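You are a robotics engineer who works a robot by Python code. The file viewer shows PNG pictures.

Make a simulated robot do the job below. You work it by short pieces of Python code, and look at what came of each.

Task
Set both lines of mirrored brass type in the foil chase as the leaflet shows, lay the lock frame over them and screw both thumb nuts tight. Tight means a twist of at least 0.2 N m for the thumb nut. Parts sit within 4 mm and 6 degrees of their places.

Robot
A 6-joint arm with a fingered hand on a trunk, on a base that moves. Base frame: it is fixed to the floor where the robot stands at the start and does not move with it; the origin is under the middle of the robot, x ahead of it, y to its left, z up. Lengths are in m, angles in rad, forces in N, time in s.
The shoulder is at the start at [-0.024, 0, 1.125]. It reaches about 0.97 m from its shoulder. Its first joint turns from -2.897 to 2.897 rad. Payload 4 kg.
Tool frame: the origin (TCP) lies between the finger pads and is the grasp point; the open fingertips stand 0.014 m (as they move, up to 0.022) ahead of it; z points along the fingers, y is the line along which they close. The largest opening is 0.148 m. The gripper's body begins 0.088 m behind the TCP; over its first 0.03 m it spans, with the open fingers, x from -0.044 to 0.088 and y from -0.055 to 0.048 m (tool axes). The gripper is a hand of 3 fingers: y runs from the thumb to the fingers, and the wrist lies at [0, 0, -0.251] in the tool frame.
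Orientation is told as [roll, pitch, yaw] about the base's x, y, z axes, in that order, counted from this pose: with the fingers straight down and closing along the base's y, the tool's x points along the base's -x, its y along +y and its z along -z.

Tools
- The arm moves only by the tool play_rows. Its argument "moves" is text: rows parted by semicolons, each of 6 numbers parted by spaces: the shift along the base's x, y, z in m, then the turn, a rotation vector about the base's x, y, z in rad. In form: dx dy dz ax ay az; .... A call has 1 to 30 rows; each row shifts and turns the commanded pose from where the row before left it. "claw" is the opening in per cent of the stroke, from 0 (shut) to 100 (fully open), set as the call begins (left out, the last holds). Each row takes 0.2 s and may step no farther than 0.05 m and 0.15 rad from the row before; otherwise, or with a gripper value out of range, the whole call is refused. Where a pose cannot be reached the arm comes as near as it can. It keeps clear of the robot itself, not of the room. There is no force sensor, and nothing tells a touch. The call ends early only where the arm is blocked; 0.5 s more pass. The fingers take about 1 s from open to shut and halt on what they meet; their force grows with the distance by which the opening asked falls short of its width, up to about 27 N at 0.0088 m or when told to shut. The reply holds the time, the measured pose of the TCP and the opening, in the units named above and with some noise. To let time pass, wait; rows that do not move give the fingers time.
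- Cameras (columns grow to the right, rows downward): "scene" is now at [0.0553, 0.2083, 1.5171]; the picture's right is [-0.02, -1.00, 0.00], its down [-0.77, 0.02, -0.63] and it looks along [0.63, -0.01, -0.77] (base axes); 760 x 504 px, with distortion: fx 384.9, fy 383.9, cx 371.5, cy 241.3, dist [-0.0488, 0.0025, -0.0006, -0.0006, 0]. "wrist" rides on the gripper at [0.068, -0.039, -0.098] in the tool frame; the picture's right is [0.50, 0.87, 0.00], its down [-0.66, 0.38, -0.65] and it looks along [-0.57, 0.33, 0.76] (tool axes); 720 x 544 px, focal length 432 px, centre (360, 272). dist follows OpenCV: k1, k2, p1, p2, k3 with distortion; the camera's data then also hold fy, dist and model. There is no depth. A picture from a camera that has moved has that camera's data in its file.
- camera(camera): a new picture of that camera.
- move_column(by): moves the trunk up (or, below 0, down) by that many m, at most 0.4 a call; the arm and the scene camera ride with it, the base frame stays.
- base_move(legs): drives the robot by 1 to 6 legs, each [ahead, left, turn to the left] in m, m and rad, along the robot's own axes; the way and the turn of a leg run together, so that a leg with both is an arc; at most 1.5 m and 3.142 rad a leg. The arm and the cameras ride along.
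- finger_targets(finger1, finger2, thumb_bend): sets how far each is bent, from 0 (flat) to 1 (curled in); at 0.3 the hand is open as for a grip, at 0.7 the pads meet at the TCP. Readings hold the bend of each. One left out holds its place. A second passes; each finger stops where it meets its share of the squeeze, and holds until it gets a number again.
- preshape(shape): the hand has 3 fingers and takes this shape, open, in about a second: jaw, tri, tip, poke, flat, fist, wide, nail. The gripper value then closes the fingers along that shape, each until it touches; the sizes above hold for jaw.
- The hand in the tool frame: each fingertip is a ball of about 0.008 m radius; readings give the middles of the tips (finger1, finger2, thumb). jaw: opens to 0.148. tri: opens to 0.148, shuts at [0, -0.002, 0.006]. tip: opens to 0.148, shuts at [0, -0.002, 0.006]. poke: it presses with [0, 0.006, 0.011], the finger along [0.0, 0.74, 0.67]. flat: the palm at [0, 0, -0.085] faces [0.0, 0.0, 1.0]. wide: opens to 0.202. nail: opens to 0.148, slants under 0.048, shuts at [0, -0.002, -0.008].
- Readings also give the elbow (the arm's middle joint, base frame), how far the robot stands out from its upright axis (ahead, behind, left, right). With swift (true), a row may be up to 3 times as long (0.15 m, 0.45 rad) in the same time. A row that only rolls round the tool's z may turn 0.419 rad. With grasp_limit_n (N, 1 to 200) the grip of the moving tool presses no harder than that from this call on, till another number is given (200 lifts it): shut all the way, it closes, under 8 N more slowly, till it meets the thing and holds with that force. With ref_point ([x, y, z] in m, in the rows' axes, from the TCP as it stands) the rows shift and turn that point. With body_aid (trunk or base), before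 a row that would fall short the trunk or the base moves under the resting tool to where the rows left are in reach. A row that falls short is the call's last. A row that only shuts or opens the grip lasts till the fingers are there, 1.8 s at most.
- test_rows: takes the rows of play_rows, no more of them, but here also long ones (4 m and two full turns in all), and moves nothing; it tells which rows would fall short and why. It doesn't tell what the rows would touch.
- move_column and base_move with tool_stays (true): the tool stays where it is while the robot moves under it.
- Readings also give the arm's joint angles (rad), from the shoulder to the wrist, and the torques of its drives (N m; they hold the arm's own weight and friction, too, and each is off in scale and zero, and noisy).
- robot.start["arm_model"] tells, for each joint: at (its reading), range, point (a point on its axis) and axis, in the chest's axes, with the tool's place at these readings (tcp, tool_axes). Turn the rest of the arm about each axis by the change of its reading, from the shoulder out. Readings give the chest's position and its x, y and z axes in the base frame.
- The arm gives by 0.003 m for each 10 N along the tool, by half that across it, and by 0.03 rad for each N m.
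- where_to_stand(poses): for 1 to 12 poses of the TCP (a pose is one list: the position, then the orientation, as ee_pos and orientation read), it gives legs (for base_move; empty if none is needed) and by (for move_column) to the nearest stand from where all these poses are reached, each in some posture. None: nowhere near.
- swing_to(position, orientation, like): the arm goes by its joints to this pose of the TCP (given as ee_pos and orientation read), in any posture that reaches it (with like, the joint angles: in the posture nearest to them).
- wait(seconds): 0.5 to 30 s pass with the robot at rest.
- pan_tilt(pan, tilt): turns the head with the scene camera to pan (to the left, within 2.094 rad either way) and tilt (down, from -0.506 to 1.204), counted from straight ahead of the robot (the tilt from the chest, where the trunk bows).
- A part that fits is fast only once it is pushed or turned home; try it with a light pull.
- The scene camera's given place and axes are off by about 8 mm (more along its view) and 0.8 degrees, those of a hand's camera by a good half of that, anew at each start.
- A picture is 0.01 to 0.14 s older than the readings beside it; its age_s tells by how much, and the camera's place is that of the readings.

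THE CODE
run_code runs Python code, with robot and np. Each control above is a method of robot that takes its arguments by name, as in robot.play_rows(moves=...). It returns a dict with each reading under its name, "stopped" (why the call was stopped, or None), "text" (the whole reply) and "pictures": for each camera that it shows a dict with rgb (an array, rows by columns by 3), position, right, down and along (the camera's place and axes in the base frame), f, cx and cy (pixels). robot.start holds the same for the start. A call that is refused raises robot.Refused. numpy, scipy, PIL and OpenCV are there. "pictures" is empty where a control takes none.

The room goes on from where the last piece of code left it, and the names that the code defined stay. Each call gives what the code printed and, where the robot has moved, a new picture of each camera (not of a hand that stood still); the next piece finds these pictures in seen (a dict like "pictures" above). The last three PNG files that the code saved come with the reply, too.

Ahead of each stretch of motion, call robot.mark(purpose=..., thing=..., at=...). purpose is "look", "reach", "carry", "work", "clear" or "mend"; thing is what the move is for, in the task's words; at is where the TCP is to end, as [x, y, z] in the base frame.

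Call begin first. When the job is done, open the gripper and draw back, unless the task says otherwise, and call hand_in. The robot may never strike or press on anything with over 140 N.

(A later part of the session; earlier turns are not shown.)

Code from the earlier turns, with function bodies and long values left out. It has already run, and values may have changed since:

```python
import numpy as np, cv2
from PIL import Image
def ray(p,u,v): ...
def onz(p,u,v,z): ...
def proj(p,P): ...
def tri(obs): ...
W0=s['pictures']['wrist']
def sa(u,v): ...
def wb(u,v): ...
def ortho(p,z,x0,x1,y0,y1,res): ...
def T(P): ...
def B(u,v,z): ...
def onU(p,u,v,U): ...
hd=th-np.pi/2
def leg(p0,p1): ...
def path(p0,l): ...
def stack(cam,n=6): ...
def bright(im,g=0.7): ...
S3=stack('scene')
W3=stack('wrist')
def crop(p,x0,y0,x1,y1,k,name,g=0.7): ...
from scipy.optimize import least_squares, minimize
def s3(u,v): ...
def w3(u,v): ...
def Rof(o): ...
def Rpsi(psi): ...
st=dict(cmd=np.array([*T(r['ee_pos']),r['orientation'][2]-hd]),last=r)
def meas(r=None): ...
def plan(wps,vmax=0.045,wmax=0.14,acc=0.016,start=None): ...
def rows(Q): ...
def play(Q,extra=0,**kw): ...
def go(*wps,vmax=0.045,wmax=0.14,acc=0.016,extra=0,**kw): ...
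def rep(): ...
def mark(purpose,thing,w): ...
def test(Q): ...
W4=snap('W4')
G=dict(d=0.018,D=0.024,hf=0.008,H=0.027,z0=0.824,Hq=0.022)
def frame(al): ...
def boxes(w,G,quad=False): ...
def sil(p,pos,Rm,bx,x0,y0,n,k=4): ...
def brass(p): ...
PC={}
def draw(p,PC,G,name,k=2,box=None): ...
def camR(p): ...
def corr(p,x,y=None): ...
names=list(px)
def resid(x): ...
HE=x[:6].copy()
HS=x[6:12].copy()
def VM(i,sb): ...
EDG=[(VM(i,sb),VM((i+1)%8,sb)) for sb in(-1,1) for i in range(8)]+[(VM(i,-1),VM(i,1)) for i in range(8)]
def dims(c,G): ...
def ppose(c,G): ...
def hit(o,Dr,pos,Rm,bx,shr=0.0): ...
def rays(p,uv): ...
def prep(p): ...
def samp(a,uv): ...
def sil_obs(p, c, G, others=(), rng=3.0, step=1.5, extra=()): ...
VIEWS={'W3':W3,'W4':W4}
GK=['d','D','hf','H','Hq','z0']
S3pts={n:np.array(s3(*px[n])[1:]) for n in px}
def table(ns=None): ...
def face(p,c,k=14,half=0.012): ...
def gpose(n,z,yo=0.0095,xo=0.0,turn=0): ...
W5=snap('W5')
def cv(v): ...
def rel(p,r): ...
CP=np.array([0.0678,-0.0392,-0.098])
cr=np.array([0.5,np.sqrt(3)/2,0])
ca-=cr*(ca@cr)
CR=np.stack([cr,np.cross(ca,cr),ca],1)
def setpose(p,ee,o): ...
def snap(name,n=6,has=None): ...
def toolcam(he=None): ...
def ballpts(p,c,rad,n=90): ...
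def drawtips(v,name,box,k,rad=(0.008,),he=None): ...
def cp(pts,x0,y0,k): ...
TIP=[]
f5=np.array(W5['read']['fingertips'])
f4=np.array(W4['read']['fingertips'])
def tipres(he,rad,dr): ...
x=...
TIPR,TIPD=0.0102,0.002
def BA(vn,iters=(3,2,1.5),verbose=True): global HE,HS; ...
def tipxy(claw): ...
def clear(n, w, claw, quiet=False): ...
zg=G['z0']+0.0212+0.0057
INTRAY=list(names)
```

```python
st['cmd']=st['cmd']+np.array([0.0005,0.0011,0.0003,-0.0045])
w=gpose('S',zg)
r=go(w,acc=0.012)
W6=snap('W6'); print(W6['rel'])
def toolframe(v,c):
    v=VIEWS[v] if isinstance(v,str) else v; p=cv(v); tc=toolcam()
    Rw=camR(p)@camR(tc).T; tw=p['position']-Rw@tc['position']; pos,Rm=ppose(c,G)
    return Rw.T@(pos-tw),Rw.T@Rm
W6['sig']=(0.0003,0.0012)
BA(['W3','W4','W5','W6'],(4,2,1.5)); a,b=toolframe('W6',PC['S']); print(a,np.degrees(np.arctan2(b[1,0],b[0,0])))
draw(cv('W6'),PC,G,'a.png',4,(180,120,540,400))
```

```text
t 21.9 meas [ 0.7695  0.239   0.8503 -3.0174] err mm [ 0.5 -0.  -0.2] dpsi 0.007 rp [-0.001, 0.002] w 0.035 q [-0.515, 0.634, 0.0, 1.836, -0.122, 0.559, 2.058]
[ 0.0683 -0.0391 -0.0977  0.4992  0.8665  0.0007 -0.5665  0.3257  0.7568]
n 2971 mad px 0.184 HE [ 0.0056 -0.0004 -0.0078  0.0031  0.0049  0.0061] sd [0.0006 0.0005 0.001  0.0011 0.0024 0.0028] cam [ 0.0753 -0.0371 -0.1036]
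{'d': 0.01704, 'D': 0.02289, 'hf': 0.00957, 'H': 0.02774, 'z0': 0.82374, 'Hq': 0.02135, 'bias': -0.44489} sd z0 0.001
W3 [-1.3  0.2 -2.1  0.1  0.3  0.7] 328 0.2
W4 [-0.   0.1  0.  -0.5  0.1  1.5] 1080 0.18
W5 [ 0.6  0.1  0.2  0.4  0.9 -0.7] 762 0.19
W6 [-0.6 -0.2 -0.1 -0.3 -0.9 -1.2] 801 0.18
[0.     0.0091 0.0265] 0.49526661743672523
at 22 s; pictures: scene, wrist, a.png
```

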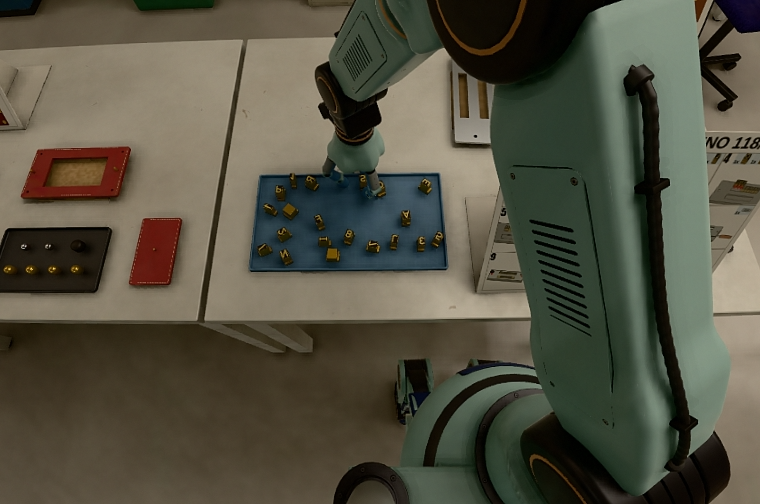

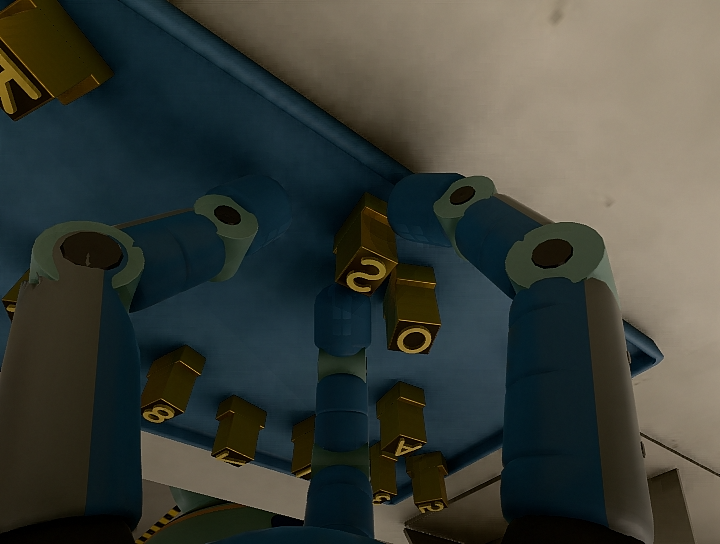

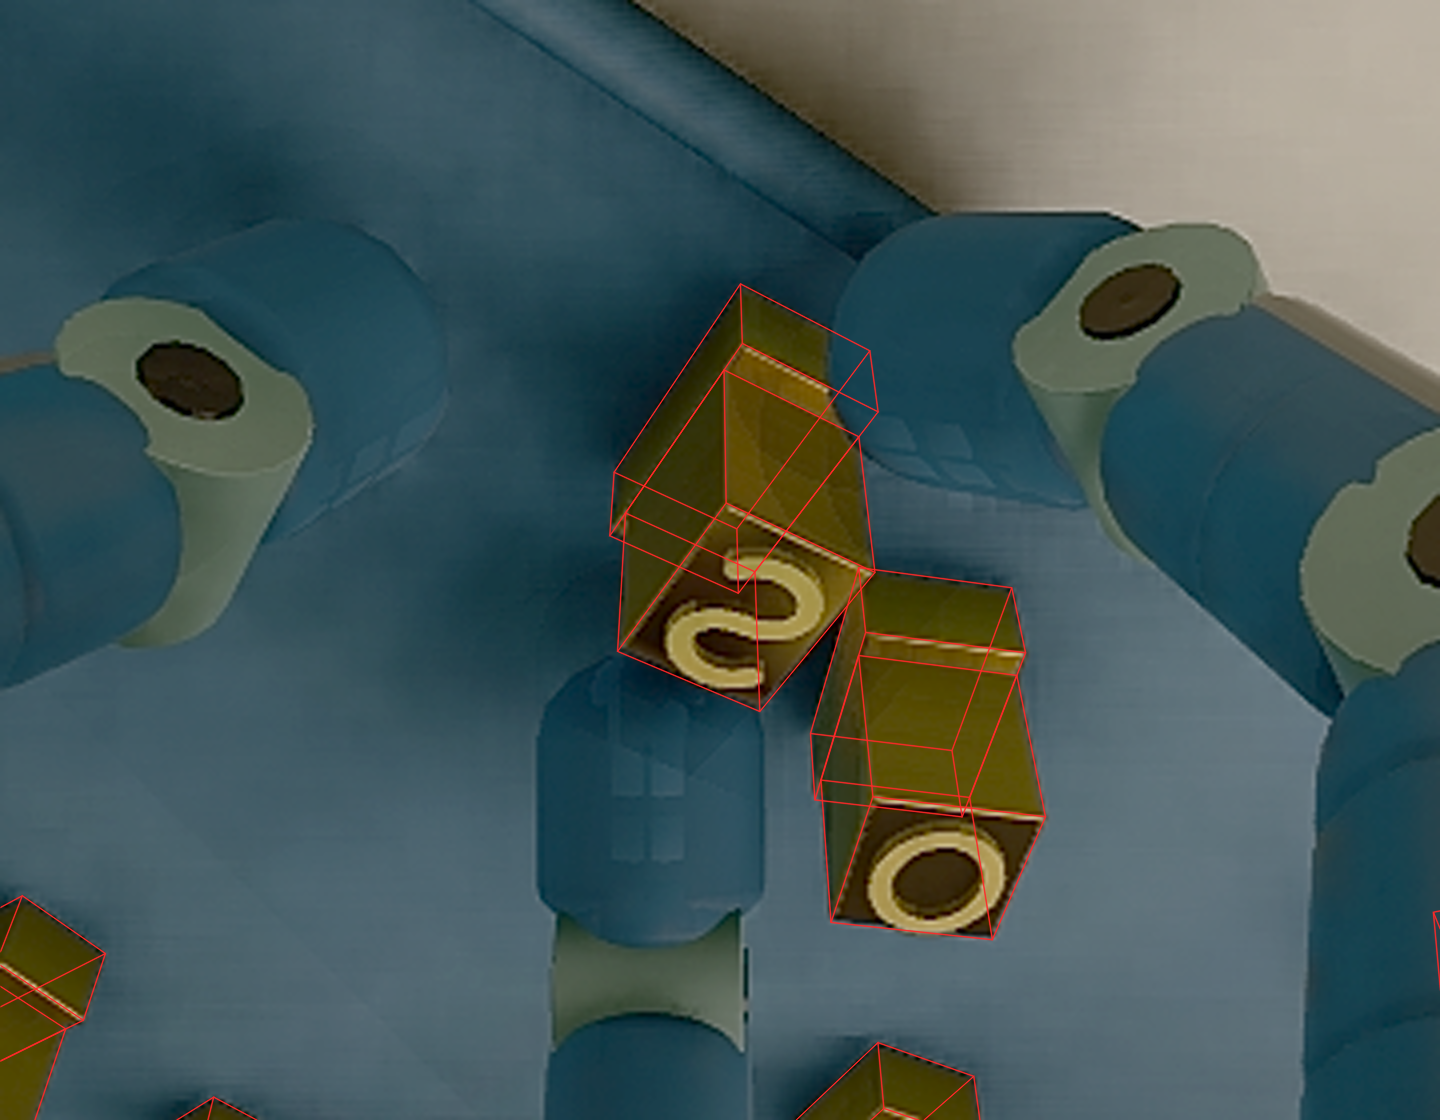

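```python
print(st['last']['fingertips'],st['last']['bend'])
def face(p,c,k=14,half=0.012,dz=0.0008):
    pos,Rm=ppose(c,G); g=np.linspace(half,-half,int(2*half*1000*k)); A_,B_=np.meshgrid(g,g,indexing='ij')
    X=np.stack([A_.ravel(),B_.ravel(),np.full(A_.size,dims(c,G)[3]+dz)],1)@Rm.T+pos
    return bright(samp(p['rgb'],proj(p,X).reshape(A_.shape+(2,))),0.6)
def symm(v,n,name):
    f=face(cv(v),PC[n],25,0.01); g=f[...,1].astype(np.float32); m=np.clip((g-120)/40,0,1); m[:45]=0;m[-45:]=0; e=int(250-PC[n]['w']*500*25+25); m[:,:e]=0; m[:,-e:]=0
    m2=m[::-1,::-1].copy(); sh,_=cv2.phaseCorrelate(cv2.GaussianBlur(m,(0,0),3),cv2.GaussianBlur(m2,(0,0),3)); m2=cv2.warpAffine(m2,np.float32([[1,0,-sh[0]],[0,1,-sh[1]]]),m.shape)
    Image.fromarray(np.hstack([f,(np.dstack([m,m2,m2])*255).astype(np.uint8)])).save(name)
symm('W6','S','a.png')
```

```text
[[0.0222, 0.0132, 0.0051], [-0.0213, 0.0127, 0.006], [0.0003, -0.0249, 0.0058]] [0.61, 0.6, 0.61]
at 22 s; pictures: a.png
```

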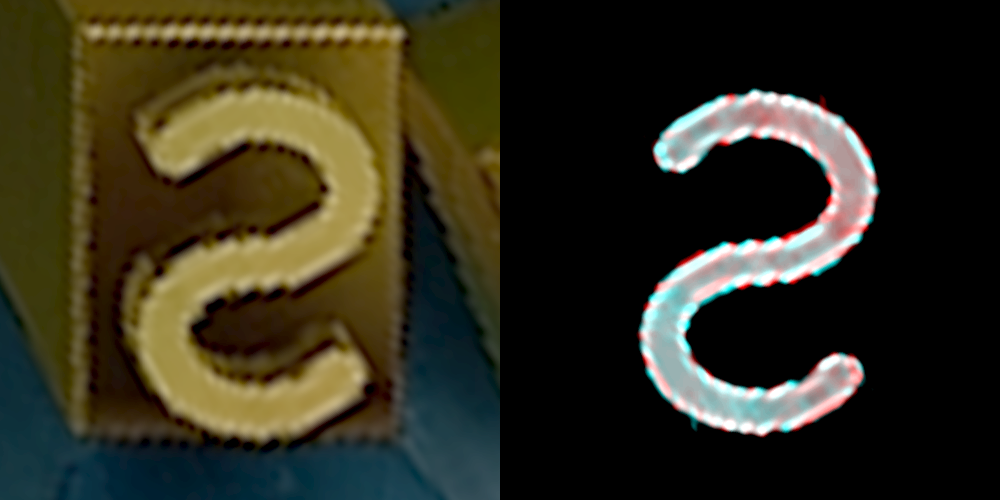

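```python
def grip(n=1,**kw):
    r=robot.play_rows(moves='; '.join(['0 0 0 0 0 0']*n),**kw); st['last']=r; rep(); print('tips',r['fingertips'],r['bend'],r['stopped']); return r
r=grip(claw=8,grasp_limit_n=12)
W7=snap('W7'); print(W7['rel'])
draw(cv('W7'),PC,G,'a.png',4,(180,120,540,400))
```

```text
t 23.2 meas [ 0.77    0.2392  0.8501 -3.0194] err mm [ 0.9  0.2 -0.4] dpsi 0.005 rp [0.001, 0.0] w 0.0167 q [-0.517, 0.635, 0.0, 1.834, -0.122, 0.56, 2.059]
tips [[0.0127, 0.0028, 0.0034], [-0.0144, 0.0044, 0.0035], [0.0003, -0.0081, 0.0021]] [0.68, 0.67, 0.67] None
[ 0.0667 -0.0399 -0.0982  0.4995  0.8662  0.0004 -0.566   0.3261  0.757 ]
at 23 s; pictures: scene, wrist, a.png
```

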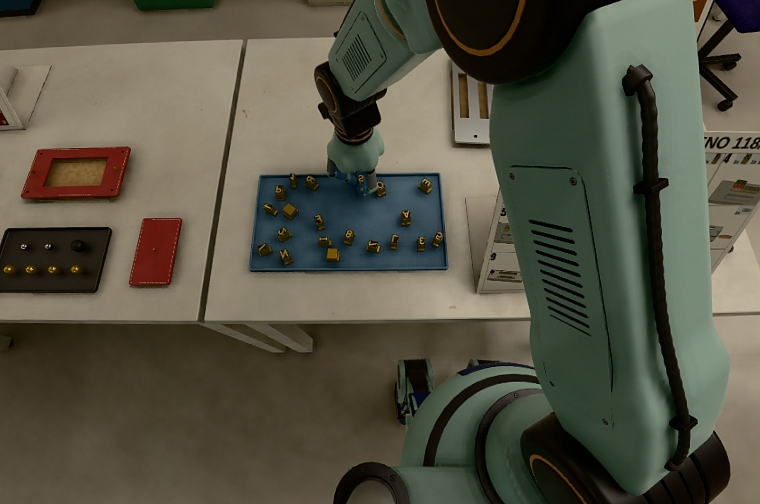

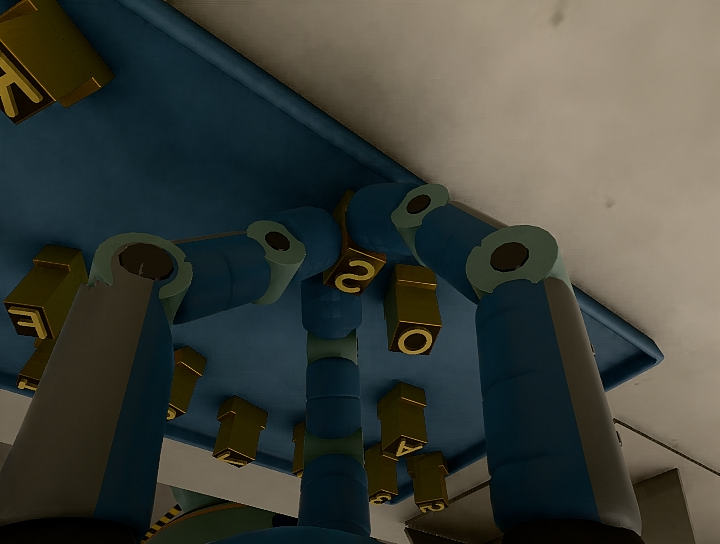

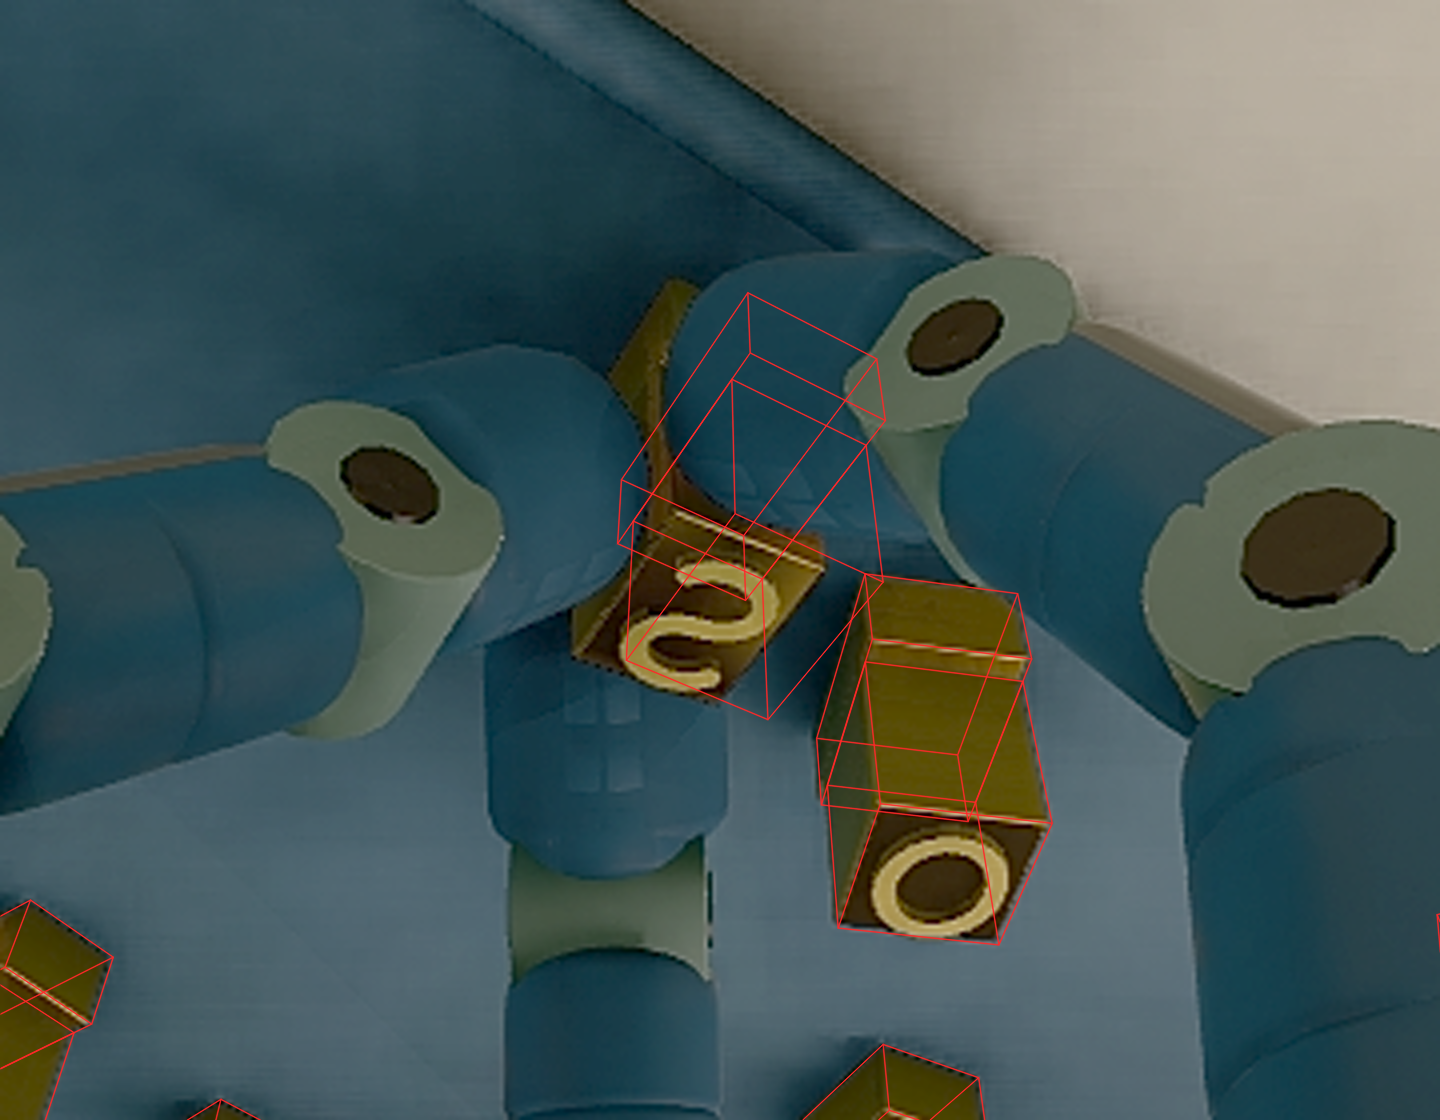

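```python
def cw(p): 
    q=dict(p); q['y']=p.get('y',np.zeros(6)); return corr(q,HE,q['y'])
a,b=cw(W0),cw(W3)
crop(W0,140,190,320,380,7,'a.png',0.55); crop(W3,0,0,220,170,7,'b.png',0.55)
for nm,uv0,uv3 in [('stud base L',(247.2,361.5),(152.5,98.5)),('corner far L top',(219,361),(170,144.5))]:
    X,e=tri([(a,*uv0),(b,*uv3)]); print(nm,T(X),e)
for zc in (0.845,0.85):
    print(zc,[T(onz(a,*uv,zc))[:2] for uv in [(197.5,269.5),(214.5,269.5),(235.5,333),(220,333),(231,269),(248.5,269),(264.5,332.5),(249,332.5)]])
```

```text
stud base L [0.3766 0.3069 0.8538] [0.0007, 0.0007]
corner far L top [0.3984 0.3544 0.8377] [0.0015, 0.0015]
0.845 [array([0.2074, 0.3536]), array([0.2062, 0.3326]), array([0.3242, 0.3205]), array([0.3255, 0.3425]), array([0.2041, 0.312 ]), array([0.2027, 0.2903]), array([0.3207, 0.2793]), array([0.322 , 0.3013])]
0.85 [array([0.2031, 0.3515]), array([0.2018, 0.3307]), array([0.3184, 0.3188]), array([0.3197, 0.3405]), array([0.1997, 0.3104]), array([0.1984, 0.289 ]), array([0.3149, 0.2781]), array([0.3162, 0.2998])]
at 23 s; pictures: a.png, b.png
```

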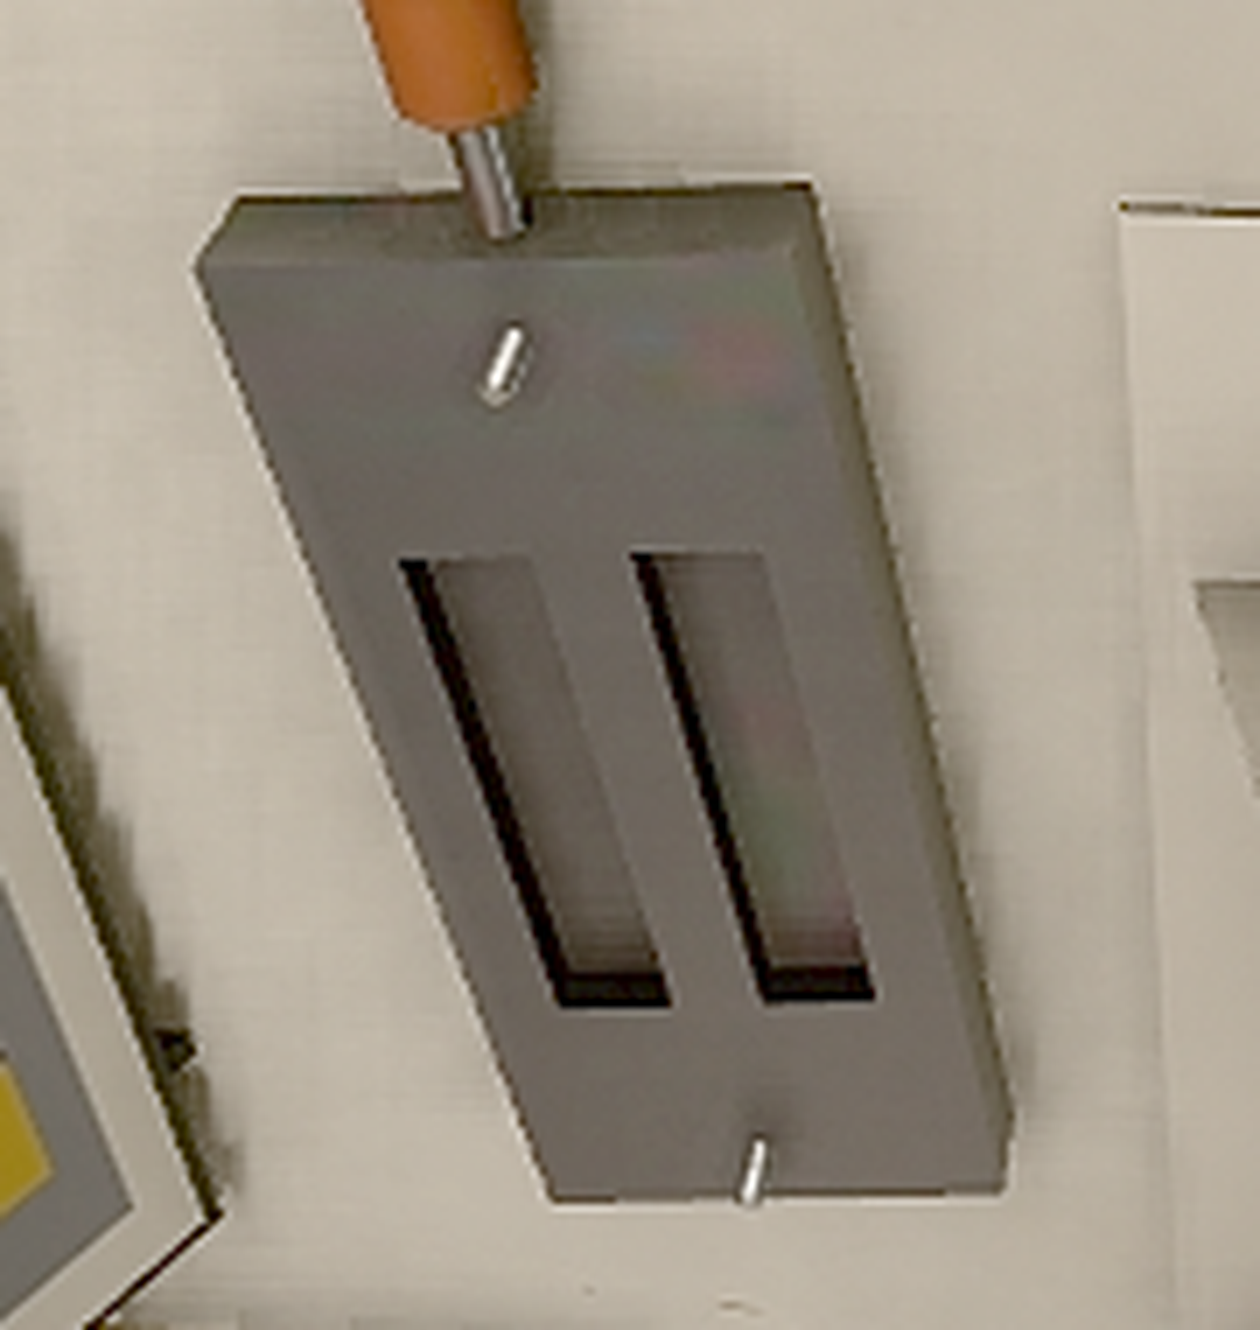

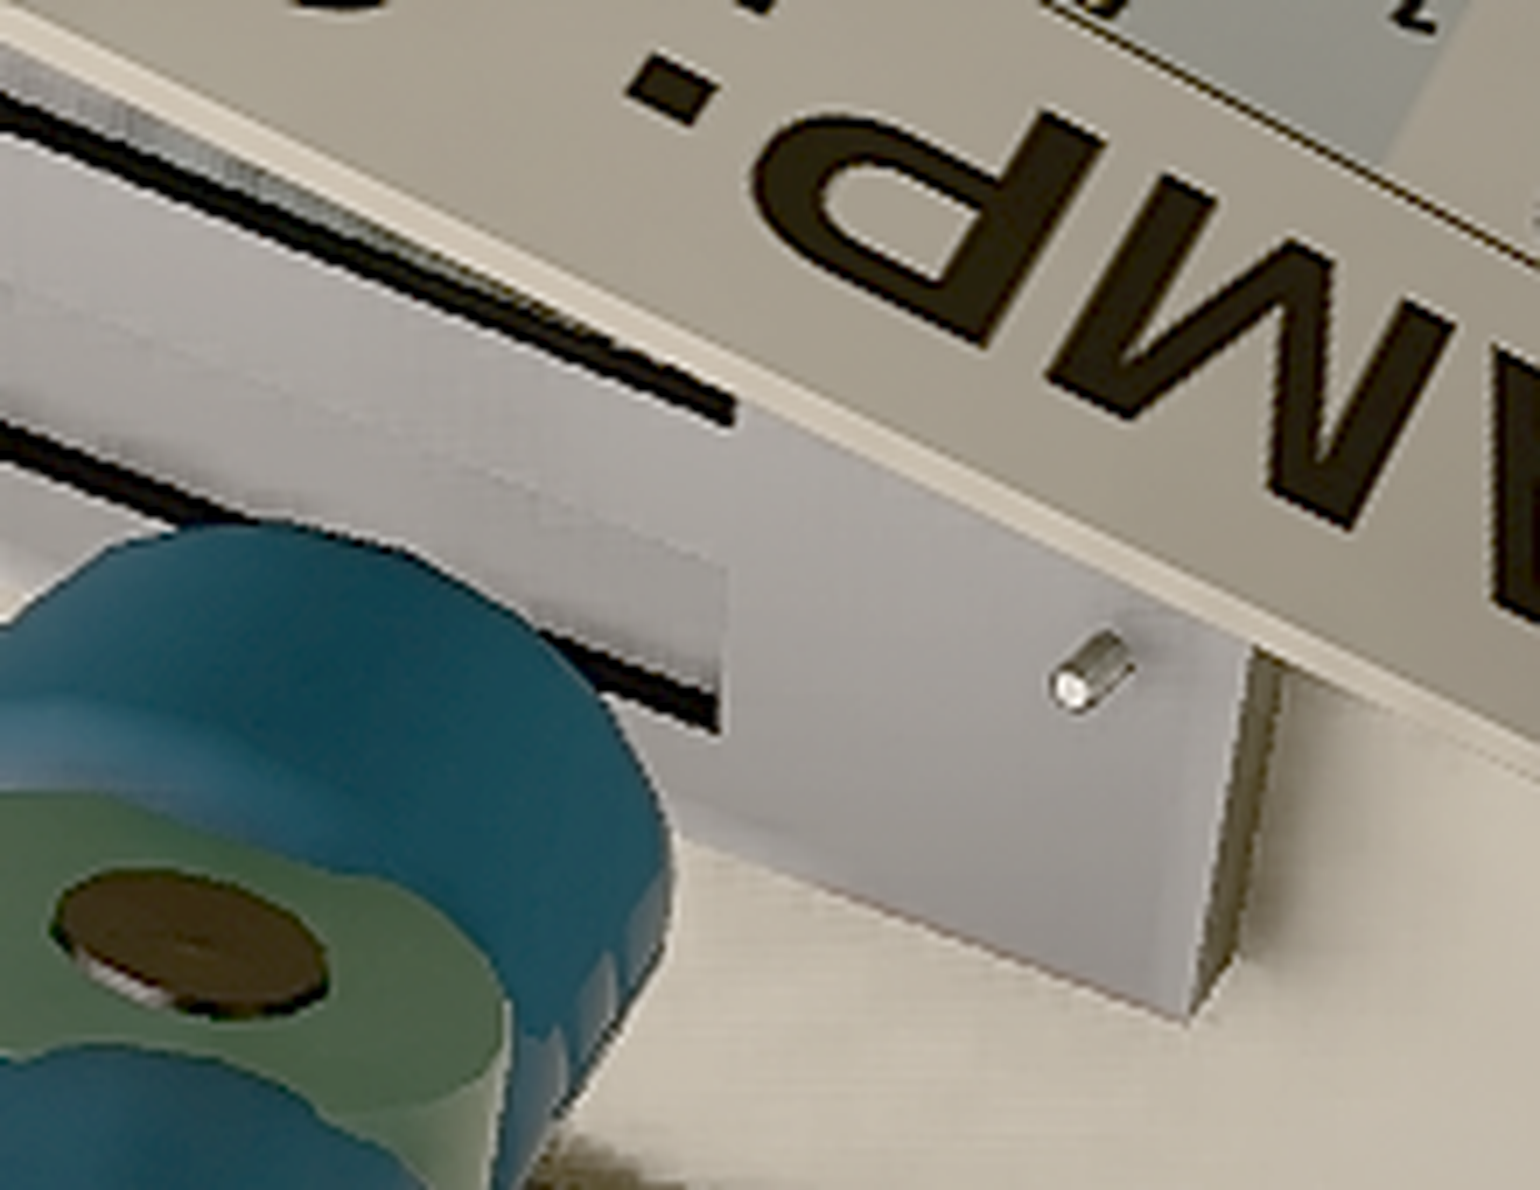

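```python
c=st['cmd']; psC=0.096-np.pi
wps=[(c[0],c[1],0.875,c[3]),(c[0]-0.012,c[1]+0.015,0.915,c[3]),(0.64,0.325,0.94,psC),(0.42,0.338,0.935,psC),(0.235,0.343,0.90,psC)]
Q=plan(wps,acc=0.012); print(len(Q)); test(Q)
INTRAY.remove('S')
mark('carry','brass type S',(0.222,0.343,0.856))
r=go(*wps,acc=0.012); print(r['fingertips'])
W8=snap('W8',has=[]); print(W8['rel'])
crop(W8,0,0,720,544,2,'a.png',0.6)
```

```text
19
every row is in reach
fingertips at the last pose, as now bent (base frame): [[0.696, -0.043, 0.896], [0.681, -0.021, 0.896], [0.698, -0.026, 0.898]]
t 27.2 meas [ 0.2346  0.3417  0.899  -3.0434] err mm [-0.4 -1.3 -1. ] dpsi 0.002 rp [-0.004, 0.0] w 0.0172 q [0.497, 0.78, 0.0, 1.328, 0.082, 0.922, 0.923]
[[0.0135, 0.0041, 0.0036], [-0.0144, 0.0044, 0.0035], [0.0003, -0.0081, 0.0021]]
[ 0.07   -0.0405 -0.0966  0.5011  0.8653  0.0006 -0.5666  0.3276  0.756 ]
at 27 s; pictures: scene, wrist, a.png
```

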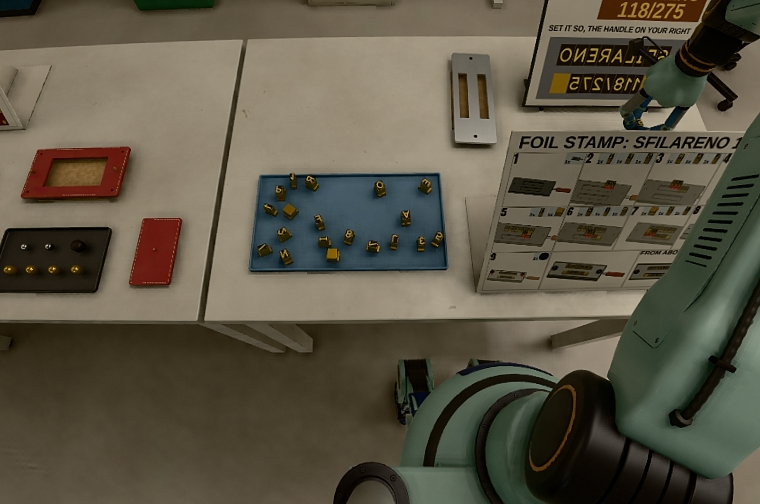

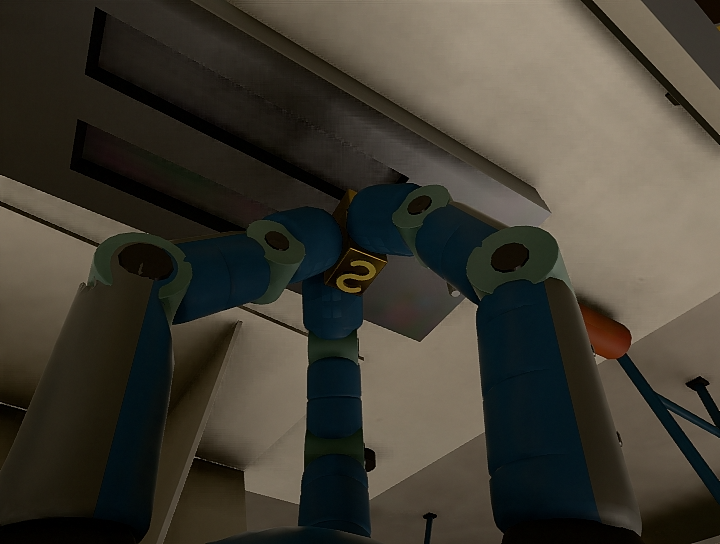

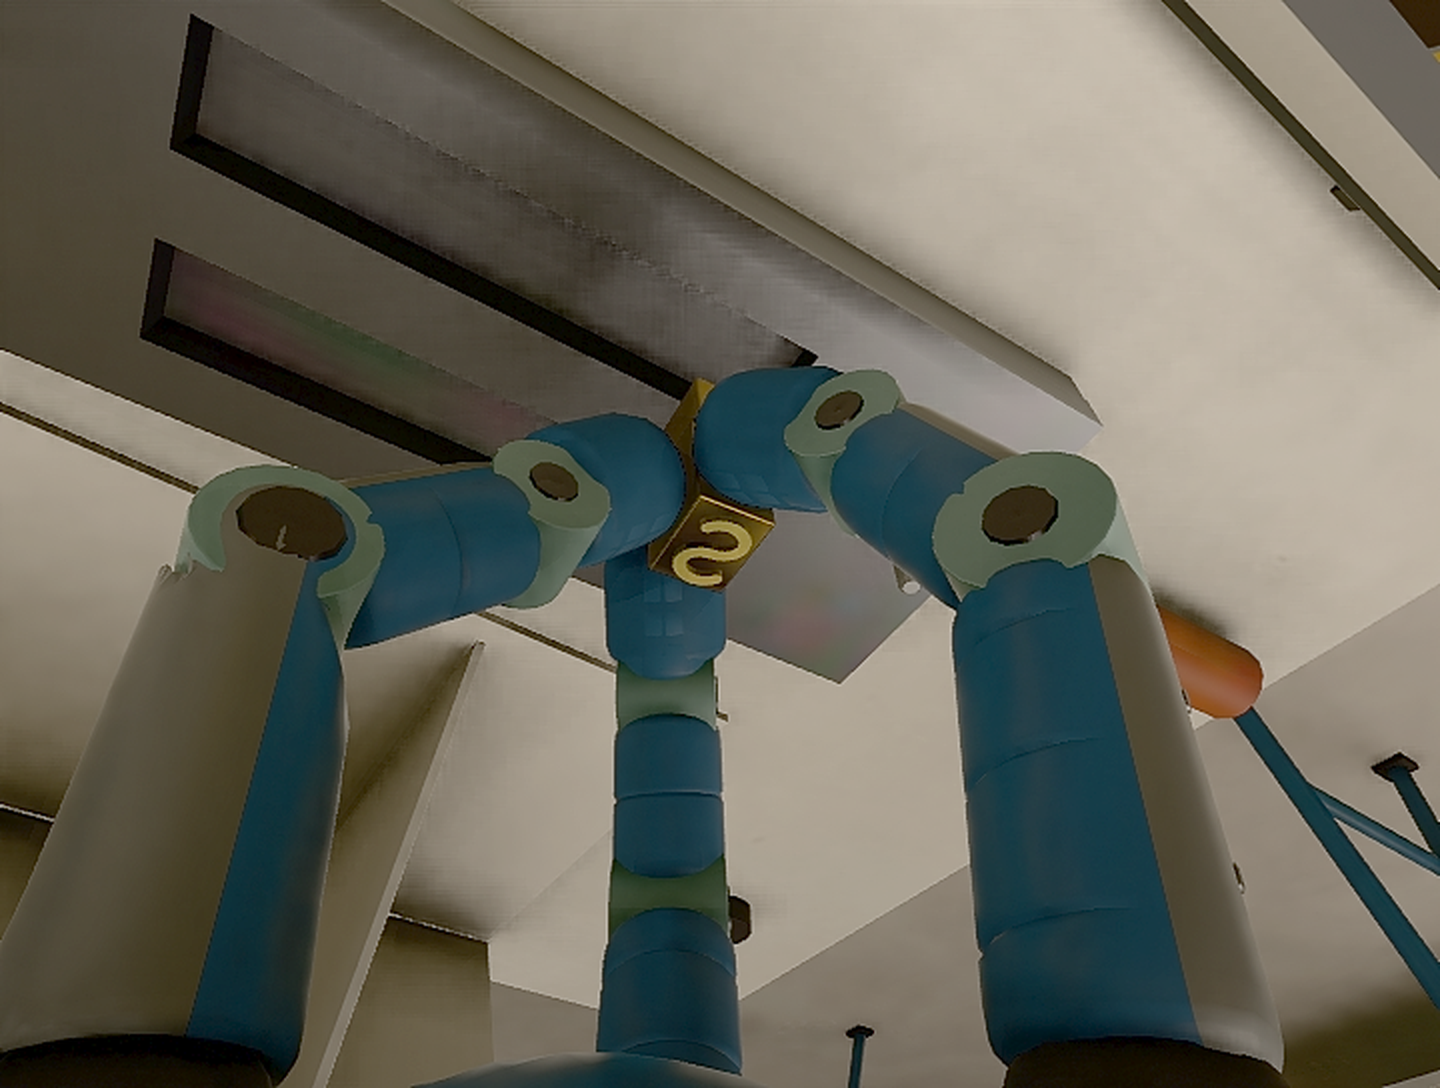

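```python
HM=np.zeros((544,720),np.uint8)
cv2.fillPoly(HM,[np.array([(0,544),(0,470),(75,280),(88,275),(92,243),(120,228),(160,229),(176,236),(243,227),(262,212),(305,202),(335,208),(345,186),(360,183),(385,178),(425,180),(450,185),(458,198),(505,222),(540,222),(562,240),(572,275),(595,330),(645,520),(645,544),(483,544),(472,310),(465,298),(410,262),(392,262),(368,300),(366,330),(375,544),(294,544),(298,295),(280,305),(250,308),(178,328),(176,400),(155,544)])],1)
HMhold=cv2.dilate(HM,np.ones((7,7),np.uint8))
def polym(polys):
    m=np.zeros((544,720),np.uint8)
    for p in polys: cv2.fillPoly(m,[np.array(p,np.int32)],1)
    return m
W8['mask']=HMhold
W3['mask']=polym([[(0,0),(720,0),(720,300),(445,222),(0,12)],[(0,80),(35,69),(70,78),(100,110),(100,135),(80,175),(75,544),(0,544)]])
prep(W0); W0['y']=np.zeros(6); W0['mask']=polym([[(0,70),(100,70),(130,544),(0,544)]]); W0['sig']=(0.004,0.004); VIEWS['W0']=W0; W8['sig']=(0.0003,0.0012)
CK=['x','y','z','al','Ls','Ws','so','ds','Ll','Lr','Wc','Hc']
cc=B(0.272,0.315,0)
CH=dict(x=cc[0],y=cc[1],z=0.84,al=hd+0.096,Ls=0.12,Ws=0.0235,so=0.0205,ds=0.009,Ll=0.125,Lr=0.125,Wc=0.095,Hc=0.02)
def chsegs(C):
    S=[]
    for sg in(1,-1):
        a0,a1=sg*C['so']-C['Ws']/2,sg*C['so']+C['Ws']/2; b0,b1=-C['Ls']/2,C['Ls']/2
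        cs=[(a0,b0),(a1,b0),(a1,b1),(a0,b1)]
        for z in(0,-C['ds']):
            for i in range(4): S.append([[*cs[i],z],[*cs[(i+1)%4],z]])
    cs=[(-C['Wc']/2,-C['Lr']),(C['Wc']/2,-C['Lr']),(C['Wc']/2,C['Ll']),(-C['Wc']/2,C['Ll'])]
    for z in(0,-C['Hc']):
        for i in range(4): S.append([[*cs[i],z],[*cs[(i+1)%4],z]])
    return np.array(S)
def chpose(C): return np.array([C['x'],C['y'],C['z']]),frame(C['al'])
def chboxes(C):
    a=[-C['Wc']/2,-C['so']-C['Ws']/2,-C['so']+C['Ws']/2,C['so']-C['Ws']/2,C['so']+C['Ws']/2,C['Wc']/2]; h=-C['Hc']
    bx=[((a[i],-C['Lr'],h),(a[i+1],C['Ll'],0)) for i in(0,2,4)]+[((a[0],-C['Lr'],h),(a[5],-C['Ls']/2,0)),((a[0],C['Ls']/2,h),(a[5],C['Ll'],0)),((a[0],-C['Lr'],h),(a[5],C['Ll'],-C['ds']))]
    return [(np.array(l),np.array(u)) for l,u in bx]
SET={}
def ch_obs(p,C,rng,placed=(),step=3.0):
    pos,Rm=chpose(C); S=chsegs(C); I=[];TT=[];NN=[]
    for i,(a,b) in enumerate(S):
        t=np.linspace(0,1,200); X=(a+np.outer(t,b-a))@Rm.T+pos; okz=(X-p['position'])@p['along']>0.02
        if okz.sum()<2: continue
        t=t[okz]; uv=proj(p,X[okz]); sl=np.r_[0,np.cumsum(np.linalg.norm(np.diff(uv,axis=0),axis=1))]
        if sl[-1]<8: continue
        tt=np.interp(np.arange(3,min(sl[-1],5000)-3,step),sl,t); d=uv[-1]-uv[0]; d/=np.linalg.norm(d)
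        I+=[i]*len(tt);TT+=list(tt);NN+=[[d[1],-d[0]]]*len(tt)
    I=np.array(I);TT=np.array(TT);NN=np.array(NN)
    X=(S[I,0]+TT[:,None]*(S[I,1]-S[I,0]))@Rm.T+pos; UV=proj(p,X); o=p['position']; dep=(X-o)@p['along']
    ok=(UV[:,0]>6)&(UV[:,0]<713)&(UV[:,1]>6)&(UV[:,1]<537)
    I,TT,NN,UV,dep=I[ok],TT[ok],NN[ok],UV[ok],dep[ok]
    ok=p['mask'][UV[:,1].round().astype(int),UV[:,0].round().astype(int)]==0
    ok&=~(hit(o,rays(p,UV),pos,Rm,chboxes(C),1e-5)<dep-0.0003)
    for c2 in placed:
        p2,R2=ppose(c2,G)
        for s_ in(-4,0,4): ok&=~np.isfinite(hit(o,rays(p,UV+s_*NN),p2,R2,boxes(c2['w'],G,c2['q']),-0.0005))
    I,TT,NN,UV=I[ok],TT[ok],NN[ok],UV[ok]
    off=np.arange(-rng-2,rng+2.01,.25); Tn=np.stack([-NN[:,1],NN[:,0]],1); Y=p['_f'].mean(2); pr=0
    for k in(-1.5,-.5,.5,1.5): pr=pr+samp(Y,UV[:,None]+off[None,:,None]*NN[:,None]+k*Tn[:,None])/4
    g=np.zeros(pr.shape); g[:,2:-2]=pr[:,4:]-pr[:,:-4]
    sc=np.abs(g)*np.exp(-.5*(off/rng)**2); sc[:,np.abs(off)>rng]=0; j=sc.argmax(1); ii=np.arange(len(j))
    w_=np.clip(g*np.sign(g[ii,j])[:,None],0,None)*(np.abs(off[None]-off[j][:,None])<=1.26); cen=(w_*off).sum(1)/(w_.sum(1)+1e-9)
    st_=np.abs(g[ii,j]); ok=st_>0.25
    return I[ok],TT[ok],NN[ok],(UV+cen[:,None]*NN)[ok],np.clip(st_[ok]/1.2,0.3,1)
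def chfit(vn,iters,free=CK,verbose=True):
    for rng in iters:
        obs=[ch_obs(cv(v),CH,rng,VIEWS[v].get('placed',())) for v in vn]; nf=len(free)
        def data(x):
            C=dict(CH); C.update(zip(free,x[:nf])); S=chsegs(C); pos,Rm=chpose(C); out=[]
            for k,(v,(I,TT,NN,TG,wt)) in enumerate(zip(vn,obs)):
                X=(S[I,0]+TT[:,None]*(S[I,1]-S[I,0]))@Rm.T+pos
                out.append(((proj(corr(VIEWS[v],HE,x[nf+6*k:nf+6*k+6]),X)-TG)*NN).sum(1)*wt)
            return out
        x0=np.r_[[CH[k] for k in free],np.ravel([VIEWS[v]['y'] for v in vn])]
        def res(x):
            e=np.concatenate(data(x))/(0.25*rng); e=np.sign(e)*np.sqrt(2*np.log1p(e*e/2))*0.6; Y=x[nf:].reshape(-1,6)
            return np.r_[e,(x[:nf]-x0[:nf])/0.01,np.concatenate([(Y[k]-VIEWS[v].get('y0',0))/np.repeat(VIEWS[v]['sig'],3) for k,v in enumerate(vn)])]
        so=least_squares(res,x0,x_scale=1e-3,max_nfev=15); x=so.x
        CH.update(zip(free,x[:nf]))
        for k,v in enumerate(vn): VIEWS[v]['y']=x[nf+6*k:nf+6*k+6].copy()
    if verbose:
        sd=np.sqrt(np.diag(np.linalg.inv(so.jac.T@so.jac)))
        print(T([CH['x'],CH['y'],CH['z']]),'al %.4f'%(CH['al']-hd),{k:round(CH[k]*1000,2) for k in CK[4:]},'sd',np.round(sd[:nf]*1000,2))
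        for v,e in zip(vn,data(x)): print(v,np.round(VIEWS[v]['y']*1000,1),len(e),np.median(np.abs(e)).round(2))
def drawch(v,name,k=2,box=(0,0,720,544),pcs=(),g=0.55):
    p=cv(v); x0,y0,x1,y1=box; im=cv2.resize(bright(p['rgb'][y0:y1,x0:x1],g),None,fx=k,fy=k,interpolation=cv2.INTER_CUBIC); pos,Rm=chpose(CH)
    def ln(a,b,col):
        X=a+np.outer(np.linspace(0,1,30),b-a); X=X[(X-p['position'])@p['along']>0.03]
        if len(X)>1: cv2.polylines(im,[np.round(((proj(p,X)-[x0,y0]+.5)*k-.5)*16).astype(np.int32)],False,col,1,cv2.LINE_AA,4)
    for a,b in chsegs(CH): ln(a@Rm.T+pos,b@Rm.T+pos,(60,255,60))
    for c in pcs:
        ps,Rp=ppose(c,G); dm=dims(c,G)
        for A_,B_ in EDG: ln(Rp@(A_@dm)+ps,Rp@(B_@dm)+ps,(255,40,40))
    Image.fromarray(im).save(name)
# start values from picked corners
W3['y0']=W3['y'].copy(); W3['sig']=(0.0007,0.001)
pk=[('W8',cp([(191,14)],0,0,2)[0],(1,1,1,0)),('W8',cp([(169,148)],0,0,2)[0],(1,-1,1,0)),('W8',cp([(155,238)],0,0,2)[0],(-1,1,1,0)),('W8',cp([(139,336)],0,0,2)[0],(-1,-1,1,0)),('W8',cp([(818,356)],0,0,2)[0],(1,1,-1,0)),('W8',cp([(195,134)],0,0,2)[0],(1,-1,1,1)),
    ('W3',cp([(720,737)],0,0,7)[0],(1,1,1,0)),('W3',cp([(735,430)],0,0,7)[0],(-1,1,1,0)),('W0',cp([(400,562)],140,190,7)[0],(1,1,-1,0)),('W0',cp([(558,1008)],140,190,7)[0],(1,1,1,0)),('W0',cp([(876,999)],140,190,7)[0],(-1,-1,1,0)),('W0',cp([(630,553)],140,190,7)[0],(-1,1,-1,0))]
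po=[('W8',cp([(1103,426)],0,0,2)[0],(1,'Lr',0)),('W8',cp([(840,684)],0,0,2)[0],(-1,'Lr',0)),('W8',cp([(1073,378)],0,0,2)[0],(1,'Lr',1)),('W3',cp([(1187,1022)],0,0,7)[0],(1,'Ll',0)),('W0',cp([(195,268)],140,190,7)[0],(1,'Lr',0)),('W0',cp([(552,1202)],140,190,7)[0],(1,'Ll',0))]
def r0(x):
    C=dict(zip(CK,x[:12])); pos,Rm=chpose(C); out=[x[12:15]/0.004,x[15:]/0.004]
    V={'W8':cv('W8'),'W3':cv('W3'),'W0':corr(W0,HE,x[12:])}
    for v,uv,(sg,sa_,sb,fl) in pk: out.append(proj(V[v],Rm@[sg*C['so']+sa_*C['Ws']/2,sb*C['Ls']/2,-fl*C['ds']]+pos)[0]-uv)
    for v,uv,(sa_,e,fl) in po: out.append(proj(V[v],Rm@[sa_*C['Wc']/2,C['Ll'] if e=='Ll' else -C['Lr'],-fl*C['Hc']]+pos)[0]-uv)
    return np.concatenate(out)
so=least_squares(r0,np.r_[[CH[k] for k in CK],np.zeros(6)]); CH.update(zip(CK,so.x[:12])); W0['y']=so.x[12:]; print(so.x,np.abs(so.fun).max())
chfit(['W8','W3','W0'],(3,2,1.5)); drawch('W8','a.png')
```

```text
[ 0.7096  0.0089  0.84   -1.0232  0.1229  0.0238  0.0211  0.0097  0.1253
  0.1261  0.1006  0.0211 -0.0038  0.0012  0.0017  0.0011 -0.0004  0.0009] 0.9502022517442555
[0.2689 0.316  0.8411] al 0.0945 {'Ls': np.float64(121.95), 'Ws': np.float64(23.78), 'so': np.float64(21.01), 'ds': np.float64(10.0), 'Ll': np.float64(124.97), 'Lr': np.float64(125.21), 'Wc': np.float64(100.03), 'Hc': np.float64(21.18)} sd [0.35 0.34 0.56 1.05 0.47 0.08 0.06 0.06 0.38 0.4  0.29 0.16]
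W8 [ 0.   0.1 -0.1  0.8 -0.2 -0. ] 863 0.05
W3 [-1.4 -0.4 -1.4 -0.7  0.4  0.9] 137 0.06
W0 [-2.1  1.3  1.7  1.4 -0.2  0.6] 351 0.08
at 27 s; pictures: a.png
```

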